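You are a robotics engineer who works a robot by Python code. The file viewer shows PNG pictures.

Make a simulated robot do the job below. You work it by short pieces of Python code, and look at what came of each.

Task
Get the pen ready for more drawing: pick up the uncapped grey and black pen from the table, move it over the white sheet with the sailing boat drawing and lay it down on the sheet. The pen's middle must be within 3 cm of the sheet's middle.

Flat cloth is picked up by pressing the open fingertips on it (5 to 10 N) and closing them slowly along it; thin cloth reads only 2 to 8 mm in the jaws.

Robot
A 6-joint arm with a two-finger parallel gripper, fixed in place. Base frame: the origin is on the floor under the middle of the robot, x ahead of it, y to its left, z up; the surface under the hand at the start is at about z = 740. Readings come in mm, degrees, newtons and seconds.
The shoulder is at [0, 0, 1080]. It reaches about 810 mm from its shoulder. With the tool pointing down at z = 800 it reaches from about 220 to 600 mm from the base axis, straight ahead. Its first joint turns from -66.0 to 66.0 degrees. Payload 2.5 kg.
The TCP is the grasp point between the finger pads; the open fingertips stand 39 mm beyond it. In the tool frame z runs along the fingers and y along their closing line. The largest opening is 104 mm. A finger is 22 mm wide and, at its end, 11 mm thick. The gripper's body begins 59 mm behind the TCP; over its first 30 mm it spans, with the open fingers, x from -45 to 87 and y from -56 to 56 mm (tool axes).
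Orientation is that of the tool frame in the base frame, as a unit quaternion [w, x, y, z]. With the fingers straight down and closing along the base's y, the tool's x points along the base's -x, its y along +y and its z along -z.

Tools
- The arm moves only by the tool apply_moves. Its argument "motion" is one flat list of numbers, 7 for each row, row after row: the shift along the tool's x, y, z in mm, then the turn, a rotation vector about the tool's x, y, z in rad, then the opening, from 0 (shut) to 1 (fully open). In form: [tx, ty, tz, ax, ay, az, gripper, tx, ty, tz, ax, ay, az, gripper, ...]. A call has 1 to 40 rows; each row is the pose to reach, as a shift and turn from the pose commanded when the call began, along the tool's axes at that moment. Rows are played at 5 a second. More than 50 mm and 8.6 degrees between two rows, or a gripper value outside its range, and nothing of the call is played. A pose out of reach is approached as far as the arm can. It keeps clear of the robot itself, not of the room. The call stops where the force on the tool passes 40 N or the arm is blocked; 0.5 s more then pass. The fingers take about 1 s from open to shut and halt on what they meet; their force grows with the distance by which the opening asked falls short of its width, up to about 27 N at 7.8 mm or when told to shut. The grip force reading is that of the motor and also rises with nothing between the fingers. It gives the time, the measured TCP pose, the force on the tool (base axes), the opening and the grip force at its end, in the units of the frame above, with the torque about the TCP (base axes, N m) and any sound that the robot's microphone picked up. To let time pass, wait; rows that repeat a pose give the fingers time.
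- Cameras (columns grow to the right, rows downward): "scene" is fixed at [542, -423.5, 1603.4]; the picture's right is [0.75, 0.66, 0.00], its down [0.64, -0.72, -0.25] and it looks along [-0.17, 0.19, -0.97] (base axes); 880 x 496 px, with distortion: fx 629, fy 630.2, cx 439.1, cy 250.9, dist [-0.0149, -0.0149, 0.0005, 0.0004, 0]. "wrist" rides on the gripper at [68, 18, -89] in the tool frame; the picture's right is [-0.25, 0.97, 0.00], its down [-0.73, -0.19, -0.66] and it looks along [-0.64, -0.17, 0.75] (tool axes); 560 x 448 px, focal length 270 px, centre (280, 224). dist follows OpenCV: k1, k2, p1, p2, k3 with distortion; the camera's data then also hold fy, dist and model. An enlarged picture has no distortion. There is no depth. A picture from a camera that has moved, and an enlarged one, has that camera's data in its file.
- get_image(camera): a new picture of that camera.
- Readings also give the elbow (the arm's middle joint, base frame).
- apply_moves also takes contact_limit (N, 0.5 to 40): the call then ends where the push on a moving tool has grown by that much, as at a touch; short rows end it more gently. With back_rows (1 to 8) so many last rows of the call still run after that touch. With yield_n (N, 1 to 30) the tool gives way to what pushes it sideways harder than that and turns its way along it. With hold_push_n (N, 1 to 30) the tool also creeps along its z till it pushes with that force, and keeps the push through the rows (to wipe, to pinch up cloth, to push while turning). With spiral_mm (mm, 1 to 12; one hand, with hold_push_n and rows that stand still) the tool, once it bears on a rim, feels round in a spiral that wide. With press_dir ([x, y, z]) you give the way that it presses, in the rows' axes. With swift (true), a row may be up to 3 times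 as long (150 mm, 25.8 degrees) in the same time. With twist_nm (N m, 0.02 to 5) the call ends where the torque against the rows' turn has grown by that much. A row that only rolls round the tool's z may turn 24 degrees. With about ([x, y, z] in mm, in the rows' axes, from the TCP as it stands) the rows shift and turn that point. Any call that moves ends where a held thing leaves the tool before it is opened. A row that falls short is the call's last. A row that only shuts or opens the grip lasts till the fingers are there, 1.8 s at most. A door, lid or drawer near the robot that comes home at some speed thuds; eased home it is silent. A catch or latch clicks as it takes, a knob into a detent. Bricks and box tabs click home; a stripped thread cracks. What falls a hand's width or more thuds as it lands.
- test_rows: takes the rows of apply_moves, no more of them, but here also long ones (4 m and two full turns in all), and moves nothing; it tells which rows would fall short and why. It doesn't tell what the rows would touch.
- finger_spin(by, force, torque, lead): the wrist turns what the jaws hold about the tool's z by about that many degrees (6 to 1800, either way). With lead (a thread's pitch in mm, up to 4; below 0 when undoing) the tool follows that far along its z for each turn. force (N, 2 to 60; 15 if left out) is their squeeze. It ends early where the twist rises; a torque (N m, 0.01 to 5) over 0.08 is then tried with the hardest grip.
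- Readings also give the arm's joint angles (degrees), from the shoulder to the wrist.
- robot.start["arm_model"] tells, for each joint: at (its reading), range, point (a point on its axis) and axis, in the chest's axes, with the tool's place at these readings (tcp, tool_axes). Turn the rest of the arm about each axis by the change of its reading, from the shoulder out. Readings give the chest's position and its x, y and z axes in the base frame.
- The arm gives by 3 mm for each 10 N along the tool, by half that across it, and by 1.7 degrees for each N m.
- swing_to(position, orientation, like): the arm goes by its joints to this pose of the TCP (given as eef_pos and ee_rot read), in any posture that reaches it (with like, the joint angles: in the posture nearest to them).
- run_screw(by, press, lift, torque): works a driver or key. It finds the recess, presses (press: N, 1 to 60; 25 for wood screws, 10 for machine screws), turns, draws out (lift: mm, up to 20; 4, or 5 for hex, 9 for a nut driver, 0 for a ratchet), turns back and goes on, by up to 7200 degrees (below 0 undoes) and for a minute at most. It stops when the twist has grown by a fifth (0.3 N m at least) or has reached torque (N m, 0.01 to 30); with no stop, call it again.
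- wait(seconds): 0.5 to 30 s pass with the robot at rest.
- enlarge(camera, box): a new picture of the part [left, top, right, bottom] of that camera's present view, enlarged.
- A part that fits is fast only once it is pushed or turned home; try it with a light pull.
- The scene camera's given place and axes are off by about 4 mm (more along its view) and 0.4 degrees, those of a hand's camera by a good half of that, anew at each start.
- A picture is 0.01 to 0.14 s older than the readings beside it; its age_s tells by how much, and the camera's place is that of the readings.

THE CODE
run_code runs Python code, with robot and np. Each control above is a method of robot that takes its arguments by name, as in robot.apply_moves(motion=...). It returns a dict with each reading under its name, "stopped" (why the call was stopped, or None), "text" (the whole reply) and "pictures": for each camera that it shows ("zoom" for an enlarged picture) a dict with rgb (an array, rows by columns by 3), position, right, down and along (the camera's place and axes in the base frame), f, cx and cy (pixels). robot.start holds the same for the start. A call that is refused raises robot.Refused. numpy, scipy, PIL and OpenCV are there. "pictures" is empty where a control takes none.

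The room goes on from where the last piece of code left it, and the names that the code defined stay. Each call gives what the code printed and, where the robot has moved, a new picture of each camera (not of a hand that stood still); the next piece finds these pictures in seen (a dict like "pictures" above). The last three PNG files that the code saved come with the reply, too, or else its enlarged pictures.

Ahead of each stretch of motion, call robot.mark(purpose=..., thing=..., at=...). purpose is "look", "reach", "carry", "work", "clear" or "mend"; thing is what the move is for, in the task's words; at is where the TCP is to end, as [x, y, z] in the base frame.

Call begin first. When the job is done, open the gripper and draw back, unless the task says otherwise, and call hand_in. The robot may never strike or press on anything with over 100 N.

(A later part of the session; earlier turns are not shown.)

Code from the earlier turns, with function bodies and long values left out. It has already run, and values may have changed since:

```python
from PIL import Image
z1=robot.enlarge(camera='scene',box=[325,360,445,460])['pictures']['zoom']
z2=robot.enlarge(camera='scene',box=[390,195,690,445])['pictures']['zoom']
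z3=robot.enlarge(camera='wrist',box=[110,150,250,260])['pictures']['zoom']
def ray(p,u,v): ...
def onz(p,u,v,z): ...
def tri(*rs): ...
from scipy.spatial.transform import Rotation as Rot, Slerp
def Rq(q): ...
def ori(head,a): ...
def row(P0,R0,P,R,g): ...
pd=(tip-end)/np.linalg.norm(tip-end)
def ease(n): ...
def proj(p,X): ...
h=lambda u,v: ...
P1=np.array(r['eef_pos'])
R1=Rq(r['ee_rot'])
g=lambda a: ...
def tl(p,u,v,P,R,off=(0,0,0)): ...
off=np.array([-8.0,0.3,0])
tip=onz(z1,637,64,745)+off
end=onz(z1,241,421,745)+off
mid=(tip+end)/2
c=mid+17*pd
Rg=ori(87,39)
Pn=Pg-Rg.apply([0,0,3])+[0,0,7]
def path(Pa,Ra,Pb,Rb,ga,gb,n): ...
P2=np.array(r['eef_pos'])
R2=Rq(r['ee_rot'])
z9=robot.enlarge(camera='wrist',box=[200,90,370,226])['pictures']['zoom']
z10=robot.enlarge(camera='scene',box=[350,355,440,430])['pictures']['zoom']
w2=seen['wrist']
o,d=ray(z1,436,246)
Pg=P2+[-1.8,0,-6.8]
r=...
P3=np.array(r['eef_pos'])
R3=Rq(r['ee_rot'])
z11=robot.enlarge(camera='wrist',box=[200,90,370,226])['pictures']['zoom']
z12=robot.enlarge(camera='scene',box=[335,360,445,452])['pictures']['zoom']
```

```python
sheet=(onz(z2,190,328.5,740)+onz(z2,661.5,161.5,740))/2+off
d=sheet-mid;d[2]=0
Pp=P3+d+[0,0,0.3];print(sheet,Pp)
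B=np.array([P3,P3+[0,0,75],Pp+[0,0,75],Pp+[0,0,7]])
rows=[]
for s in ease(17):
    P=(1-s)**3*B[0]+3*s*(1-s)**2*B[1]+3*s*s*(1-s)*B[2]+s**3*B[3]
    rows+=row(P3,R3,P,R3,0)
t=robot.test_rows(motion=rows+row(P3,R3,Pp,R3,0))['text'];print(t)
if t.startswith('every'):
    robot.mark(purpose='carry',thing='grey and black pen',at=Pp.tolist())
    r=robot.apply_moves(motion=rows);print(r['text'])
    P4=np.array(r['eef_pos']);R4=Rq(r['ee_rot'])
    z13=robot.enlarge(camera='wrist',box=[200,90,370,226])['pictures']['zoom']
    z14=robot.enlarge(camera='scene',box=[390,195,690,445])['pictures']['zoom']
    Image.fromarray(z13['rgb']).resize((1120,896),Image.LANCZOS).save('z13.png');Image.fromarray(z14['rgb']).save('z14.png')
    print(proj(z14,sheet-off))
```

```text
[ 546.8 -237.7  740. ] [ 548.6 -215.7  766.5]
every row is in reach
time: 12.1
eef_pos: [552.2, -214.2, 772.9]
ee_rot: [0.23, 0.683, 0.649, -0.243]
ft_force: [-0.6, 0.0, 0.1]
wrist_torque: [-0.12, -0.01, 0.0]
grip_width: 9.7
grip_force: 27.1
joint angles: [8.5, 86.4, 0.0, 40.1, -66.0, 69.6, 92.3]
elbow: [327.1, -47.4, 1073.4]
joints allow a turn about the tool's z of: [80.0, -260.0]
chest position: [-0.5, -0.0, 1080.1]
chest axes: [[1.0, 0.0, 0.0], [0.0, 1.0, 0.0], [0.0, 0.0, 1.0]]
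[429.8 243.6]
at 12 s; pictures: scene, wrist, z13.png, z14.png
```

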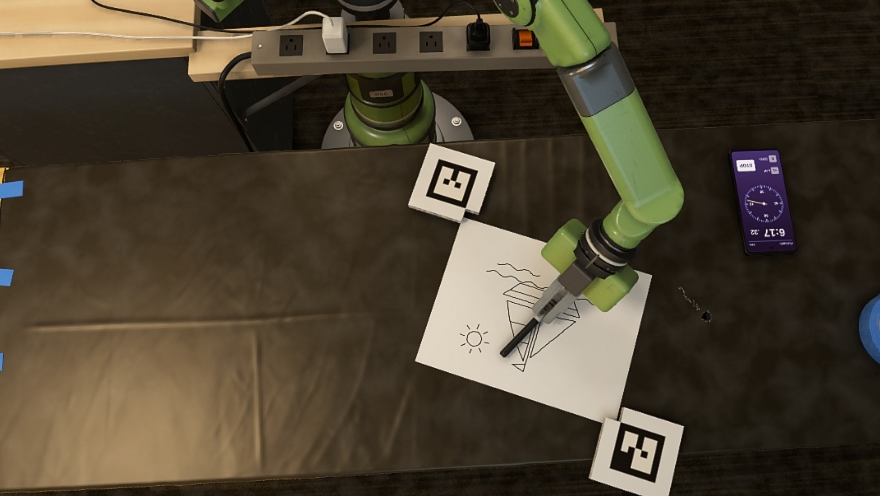

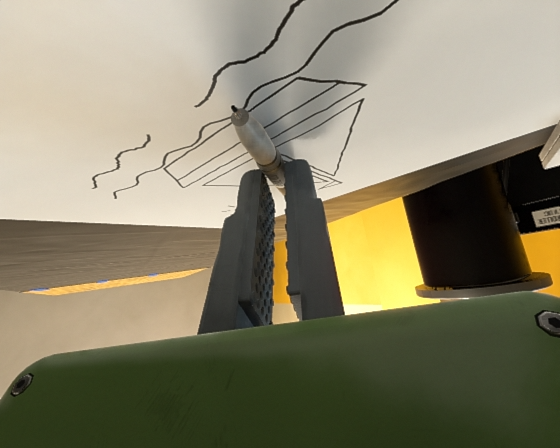

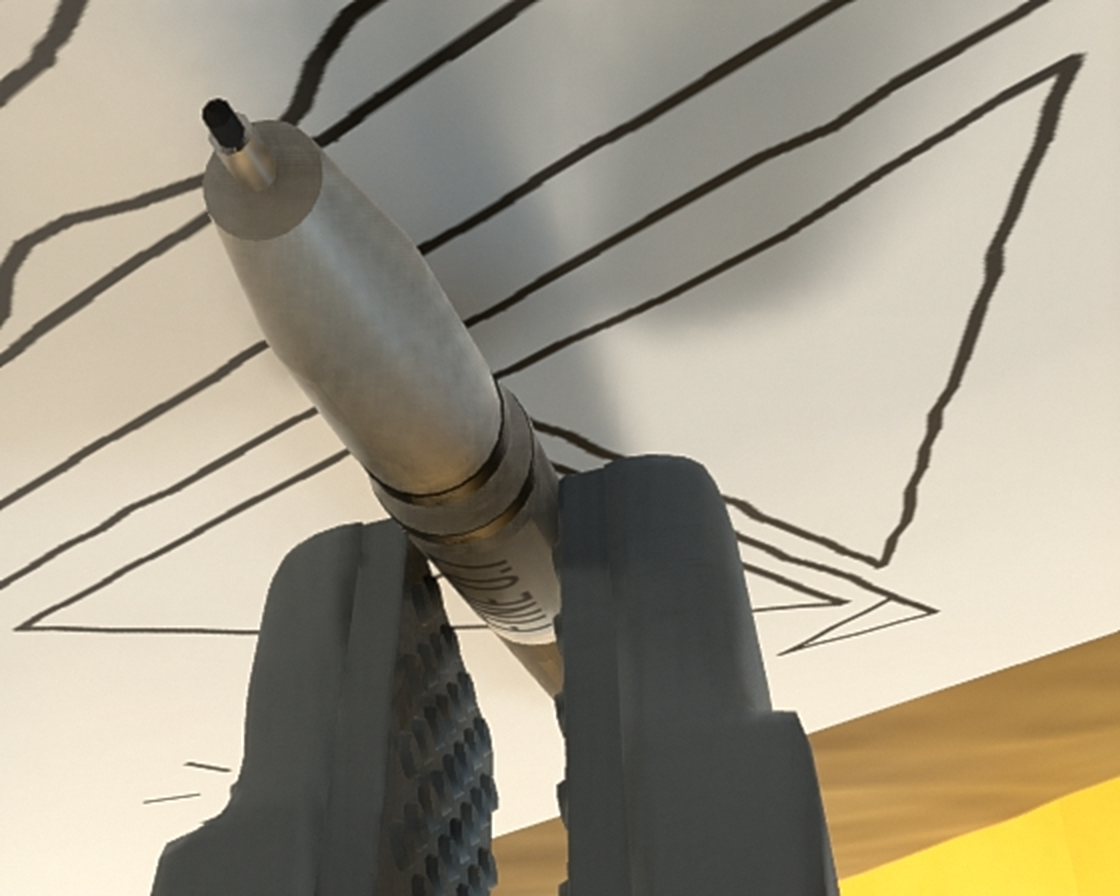

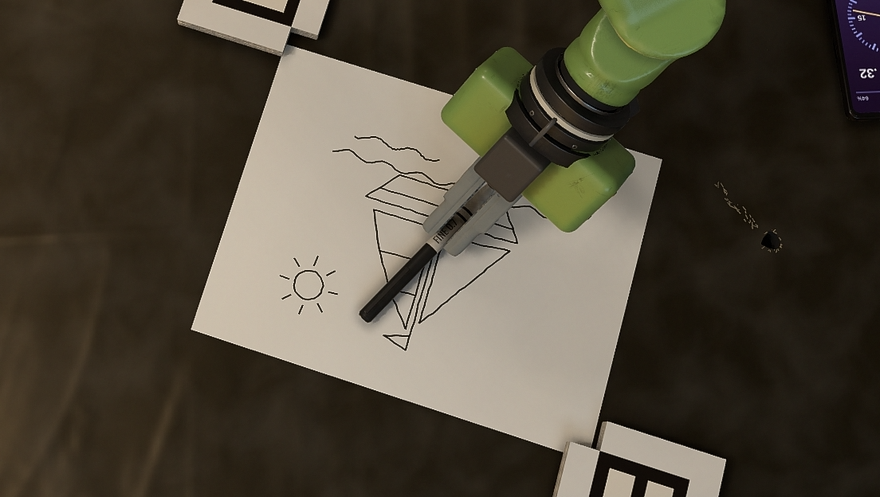

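```python
Pp=np.array([P4[0]-2,P4[1],766.5])
robot.mark(purpose='carry',thing='grey and black pen',at=Pp.tolist())
r=robot.apply_moves(motion=path(P4,R4,Pp,R4,0,0,4),contact_limit=2.5);print(r['text'])
P5=np.array(r['eef_pos']);R5=Rq(r['ee_rot'])
z15=robot.enlarge(camera='wrist',box=[200,90,370,226])['pictures']['zoom']
Image.fromarray(z15['rgb']).resize((1120,896),Image.LANCZOS).save('z15.png')
```

```text
time: 13.7
eef_pos: [548.2, -214.9, 767.9]
ee_rot: [0.227, 0.685, 0.648, -0.242]
ft_force: [0.0, 0.4, 1.4]
wrist_torque: [-0.04, -0.02, -0.02]
grip_width: 9.7
grip_force: 26.3
joint angles: [8.6, 86.5, 0.0, 40.9, -66.0, 68.8, 93.2]
elbow: [327.7, -51.2, 1074.2]
joints allow a turn about the tool's z of: [80.0, -260.0]
chest position: [-0.5, -0.0, 1080.1]
chest axes: [[1.0, 0.0, 0.0], [0.0, 1.0, 0.0], [0.0, 0.0, 1.0]]
stopped in row 4: the force on the tool changed by as much as was asked; the commanded pose now lies on the row's line, as far along as the tool got
at 14 s; pictures: scene, wrist, z15.png
```

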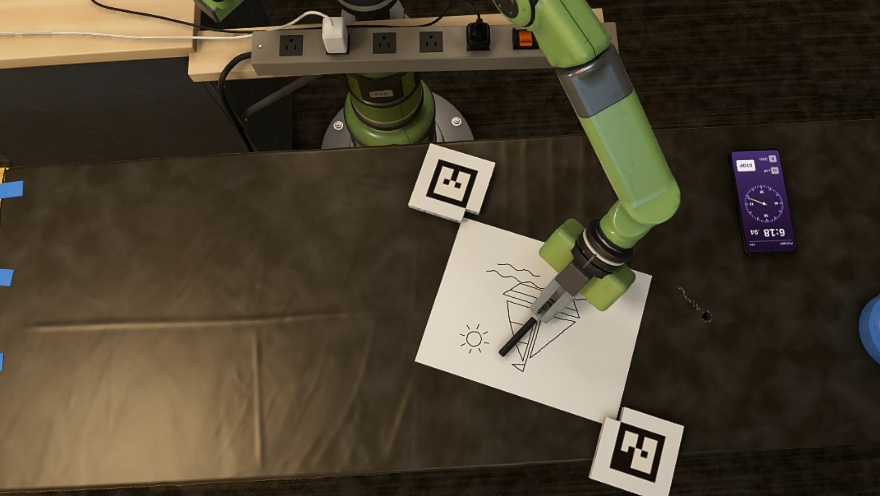

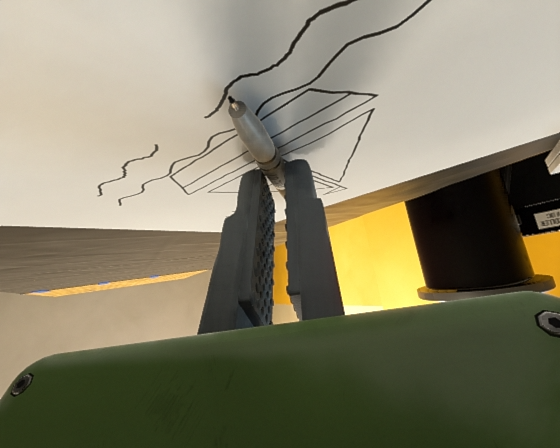

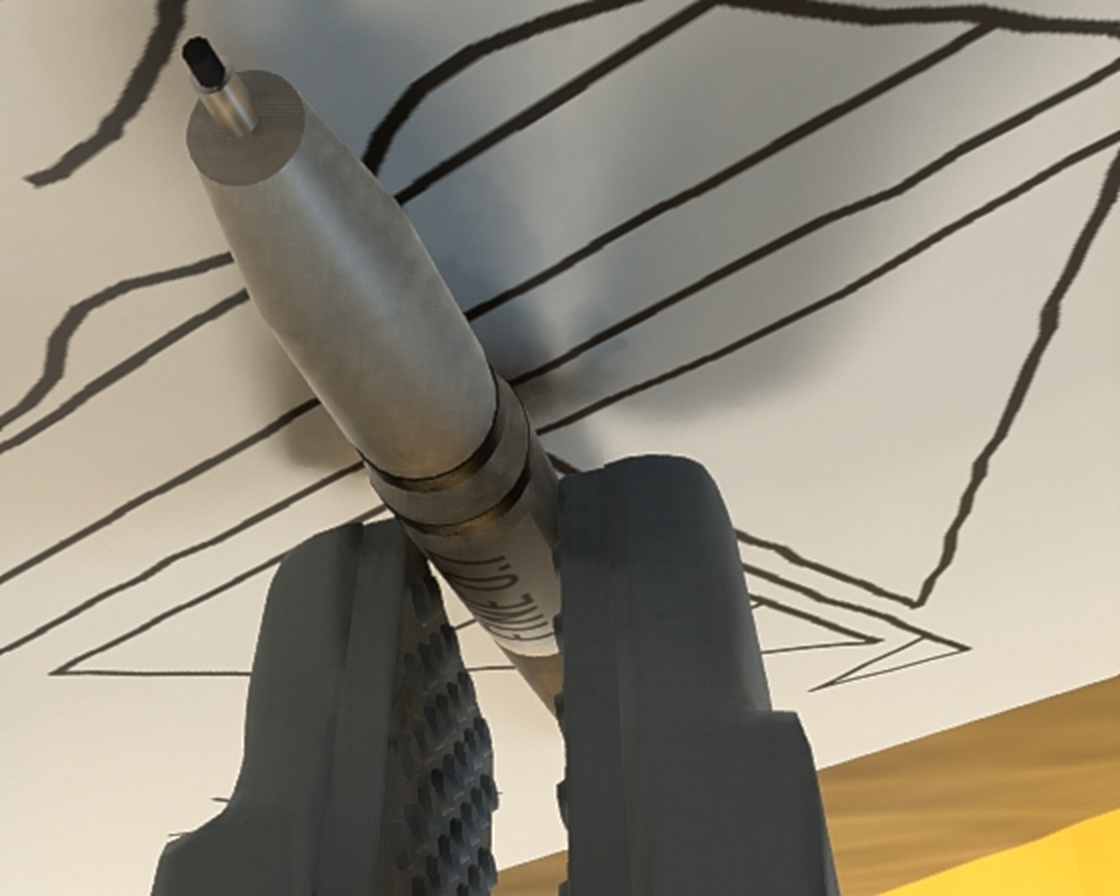

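```python
Pe=P5+[-25,60,125]
robot.mark(purpose='clear',thing='grey and black pen',at=Pe.tolist())
rows=[]
for w,dz in ((9,0),(13,0),(18,0.3),(24,1)): rows+=row(P5,R5,P5+[0,0,dz],R5,w/104)
r=robot.apply_moves(motion=rows);print(r['text'])
P6=np.array(r['eef_pos']);R6=Rq(r['ee_rot'])
z16=robot.enlarge(camera='wrist',box=[200,90,370,226])['pictures']['zoom']
Image.fromarray(z16['rgb']).save('z16.png')
```

```text
time: 15.2
eef_pos: [547.9, -214.4, 767.1]
ee_rot: [0.228, 0.685, 0.648, -0.242]
ft_force: [-0.2, 0.1, -0.1]
wrist_torque: [0.0, 0.03, 0.02]
grip_width: 23.7
grip_force: 0.0
joint angles: [8.6, 86.3, 0.0, 41.5, -66.1, 68.6, 93.7]
elbow: [325.1, -50.2, 1075.6]
joints allow a turn about the tool's z of: [80.0, -260.0]
chest position: [-0.5, -0.0, 1080.1]
chest axes: [[1.0, 0.0, 0.0], [0.0, 1.0, 0.0], [0.0, 0.0, 1.0]]
at 15 s; pictures: scene, wrist, z16.png
```

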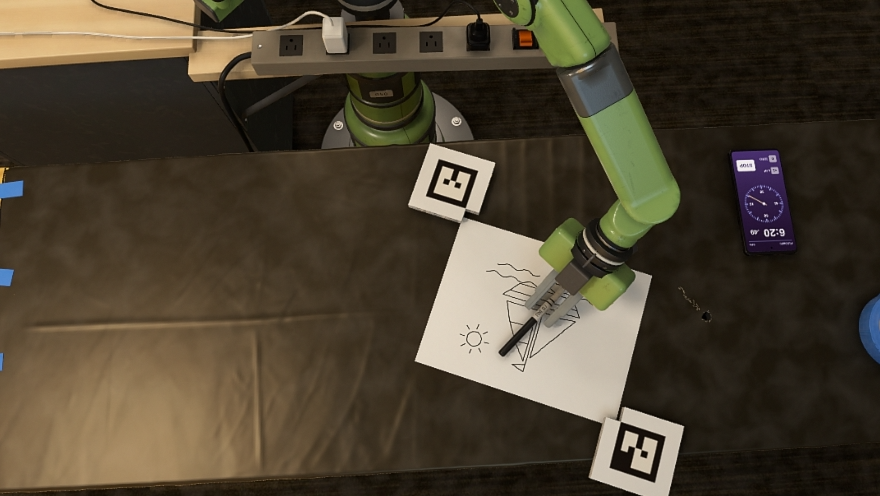

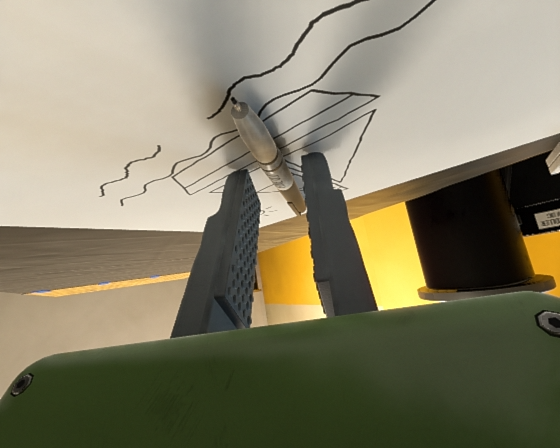

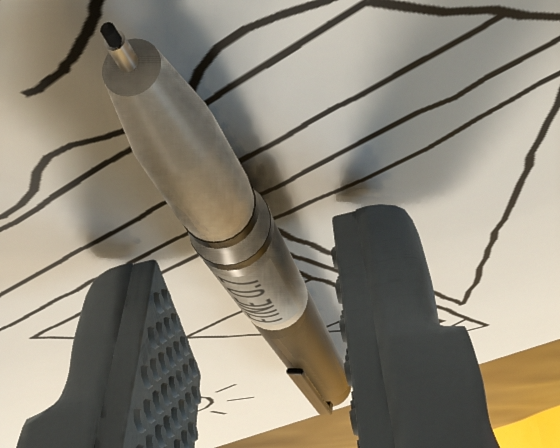

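```python
Pe=P6+[-35,75,130]
B=np.array([P6,P6+[0,0,55],P6+[-12,30,100],Pe]);rows=[]
for s in ease(10):
    P=(1-s)**3*B[0]+3*s*(1-s)**2*B[1]+3*s*s*(1-s)*B[2]+s**3*B[3]
    rows+=row(P6,R6,P,R6,float(np.clip(24/104+(1-24/104)*np.clip((s-0.15)/0.6,0,1),0,1)))
t=robot.test_rows(motion=rows)['text'];print(t)
if t.startswith('every'):
    robot.mark(purpose='clear',thing='grey and black pen',at=Pe.tolist())
    r=robot.apply_moves(motion=rows);print(r['text'])
    z17=robot.enlarge(camera='scene',box=[390,195,690,445])['pictures']['zoom']
    Image.fromarray(z17['rgb']).save('z17.png')
```

```text
every row is in reach
time: 17.6
eef_pos: [512.7, -140.1, 898.7]
ee_rot: [0.23, 0.685, 0.646, -0.245]
ft_force: [-0.4, -0.3, -0.1]
wrist_torque: [-0.03, -0.01, -0.02]
grip_width: 103.7
grip_force: 0.0
joint angles: [0.9, 60.5, 0.0, 70.7, -66.3, 71.4, 100.6]
elbow: [301.6, -3.3, 1219.7]
joints allow a turn about the tool's z of: [70.0, -270.0]
chest position: [-0.5, -0.0, 1080.1]
chest axes: [[1.0, 0.0, 0.0], [0.0, 1.0, 0.0], [0.0, 0.0, 1.0]]
at 18 s; pictures: scene, wrist, z17.png
```

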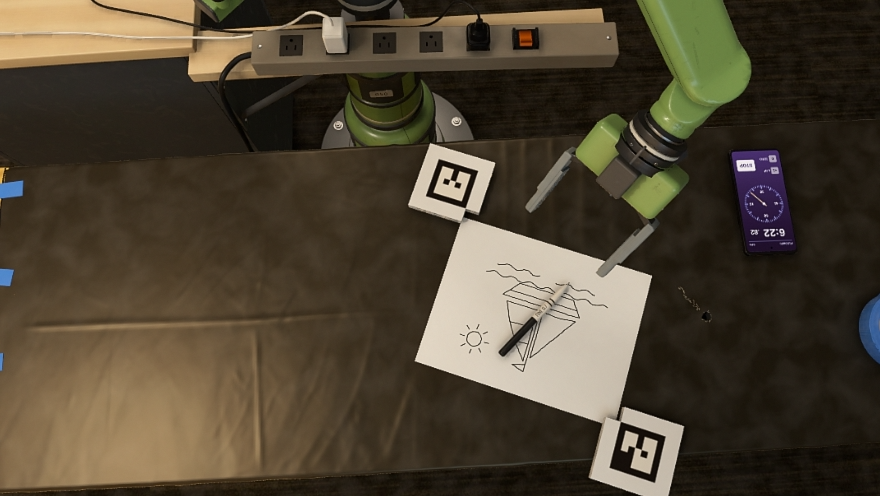

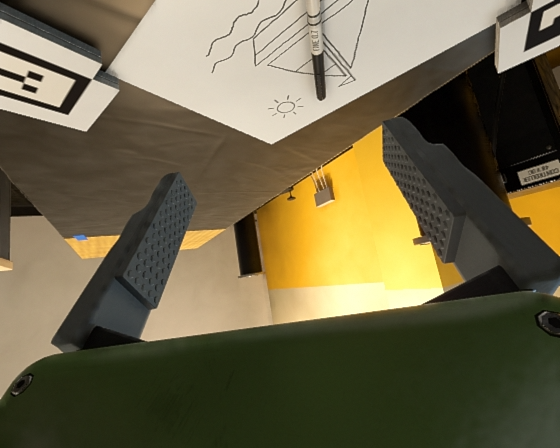

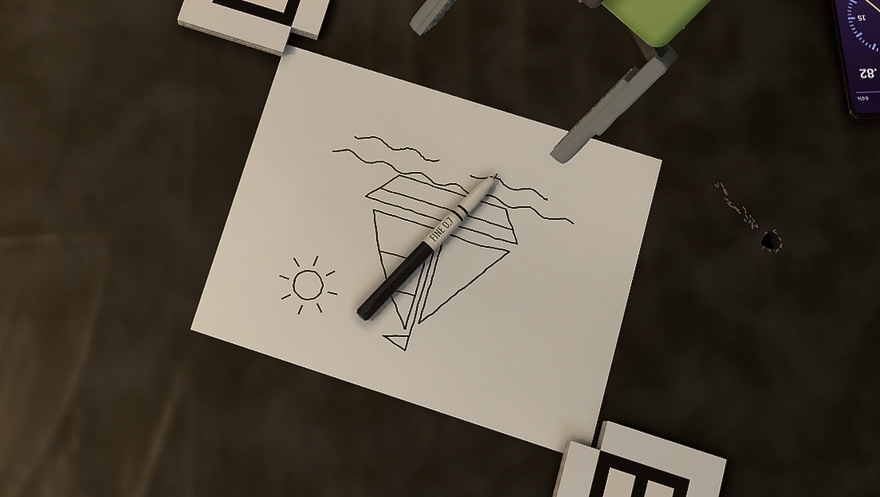

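```python
pm=(onz(z17,497,174,745)+onz(z17,361,317,745))/2
sm=(onz(z17,190.5,329,740)+onz(z17,661.5,160,740))/2
print(pm,sm,np.linalg.norm((pm-sm)[:2]))
a0,b0=onz(z2,602,426,755),onz(z2,724,459,755);a1,b1=onz(z17,606,421,755),onz(z17,726,459,755)
print(np.linalg.norm(a1-a0),np.linalg.norm(b1-b0),np.degrees(np.arctan2(*(b1-a1)[1::-1])-np.arctan2(*(b0-a0)[1::-1])))
```

```text
[ 555.3 -239.5  745. ] [ 554.8 -237.6  740. ] 1.9315508845988347
4.297045106709916 1.3087293767177155 -2.48799261736843
at 18 s; pictures: none, as the robot has not moved
```

Request:
hand_in()

```text
Handed in.
```

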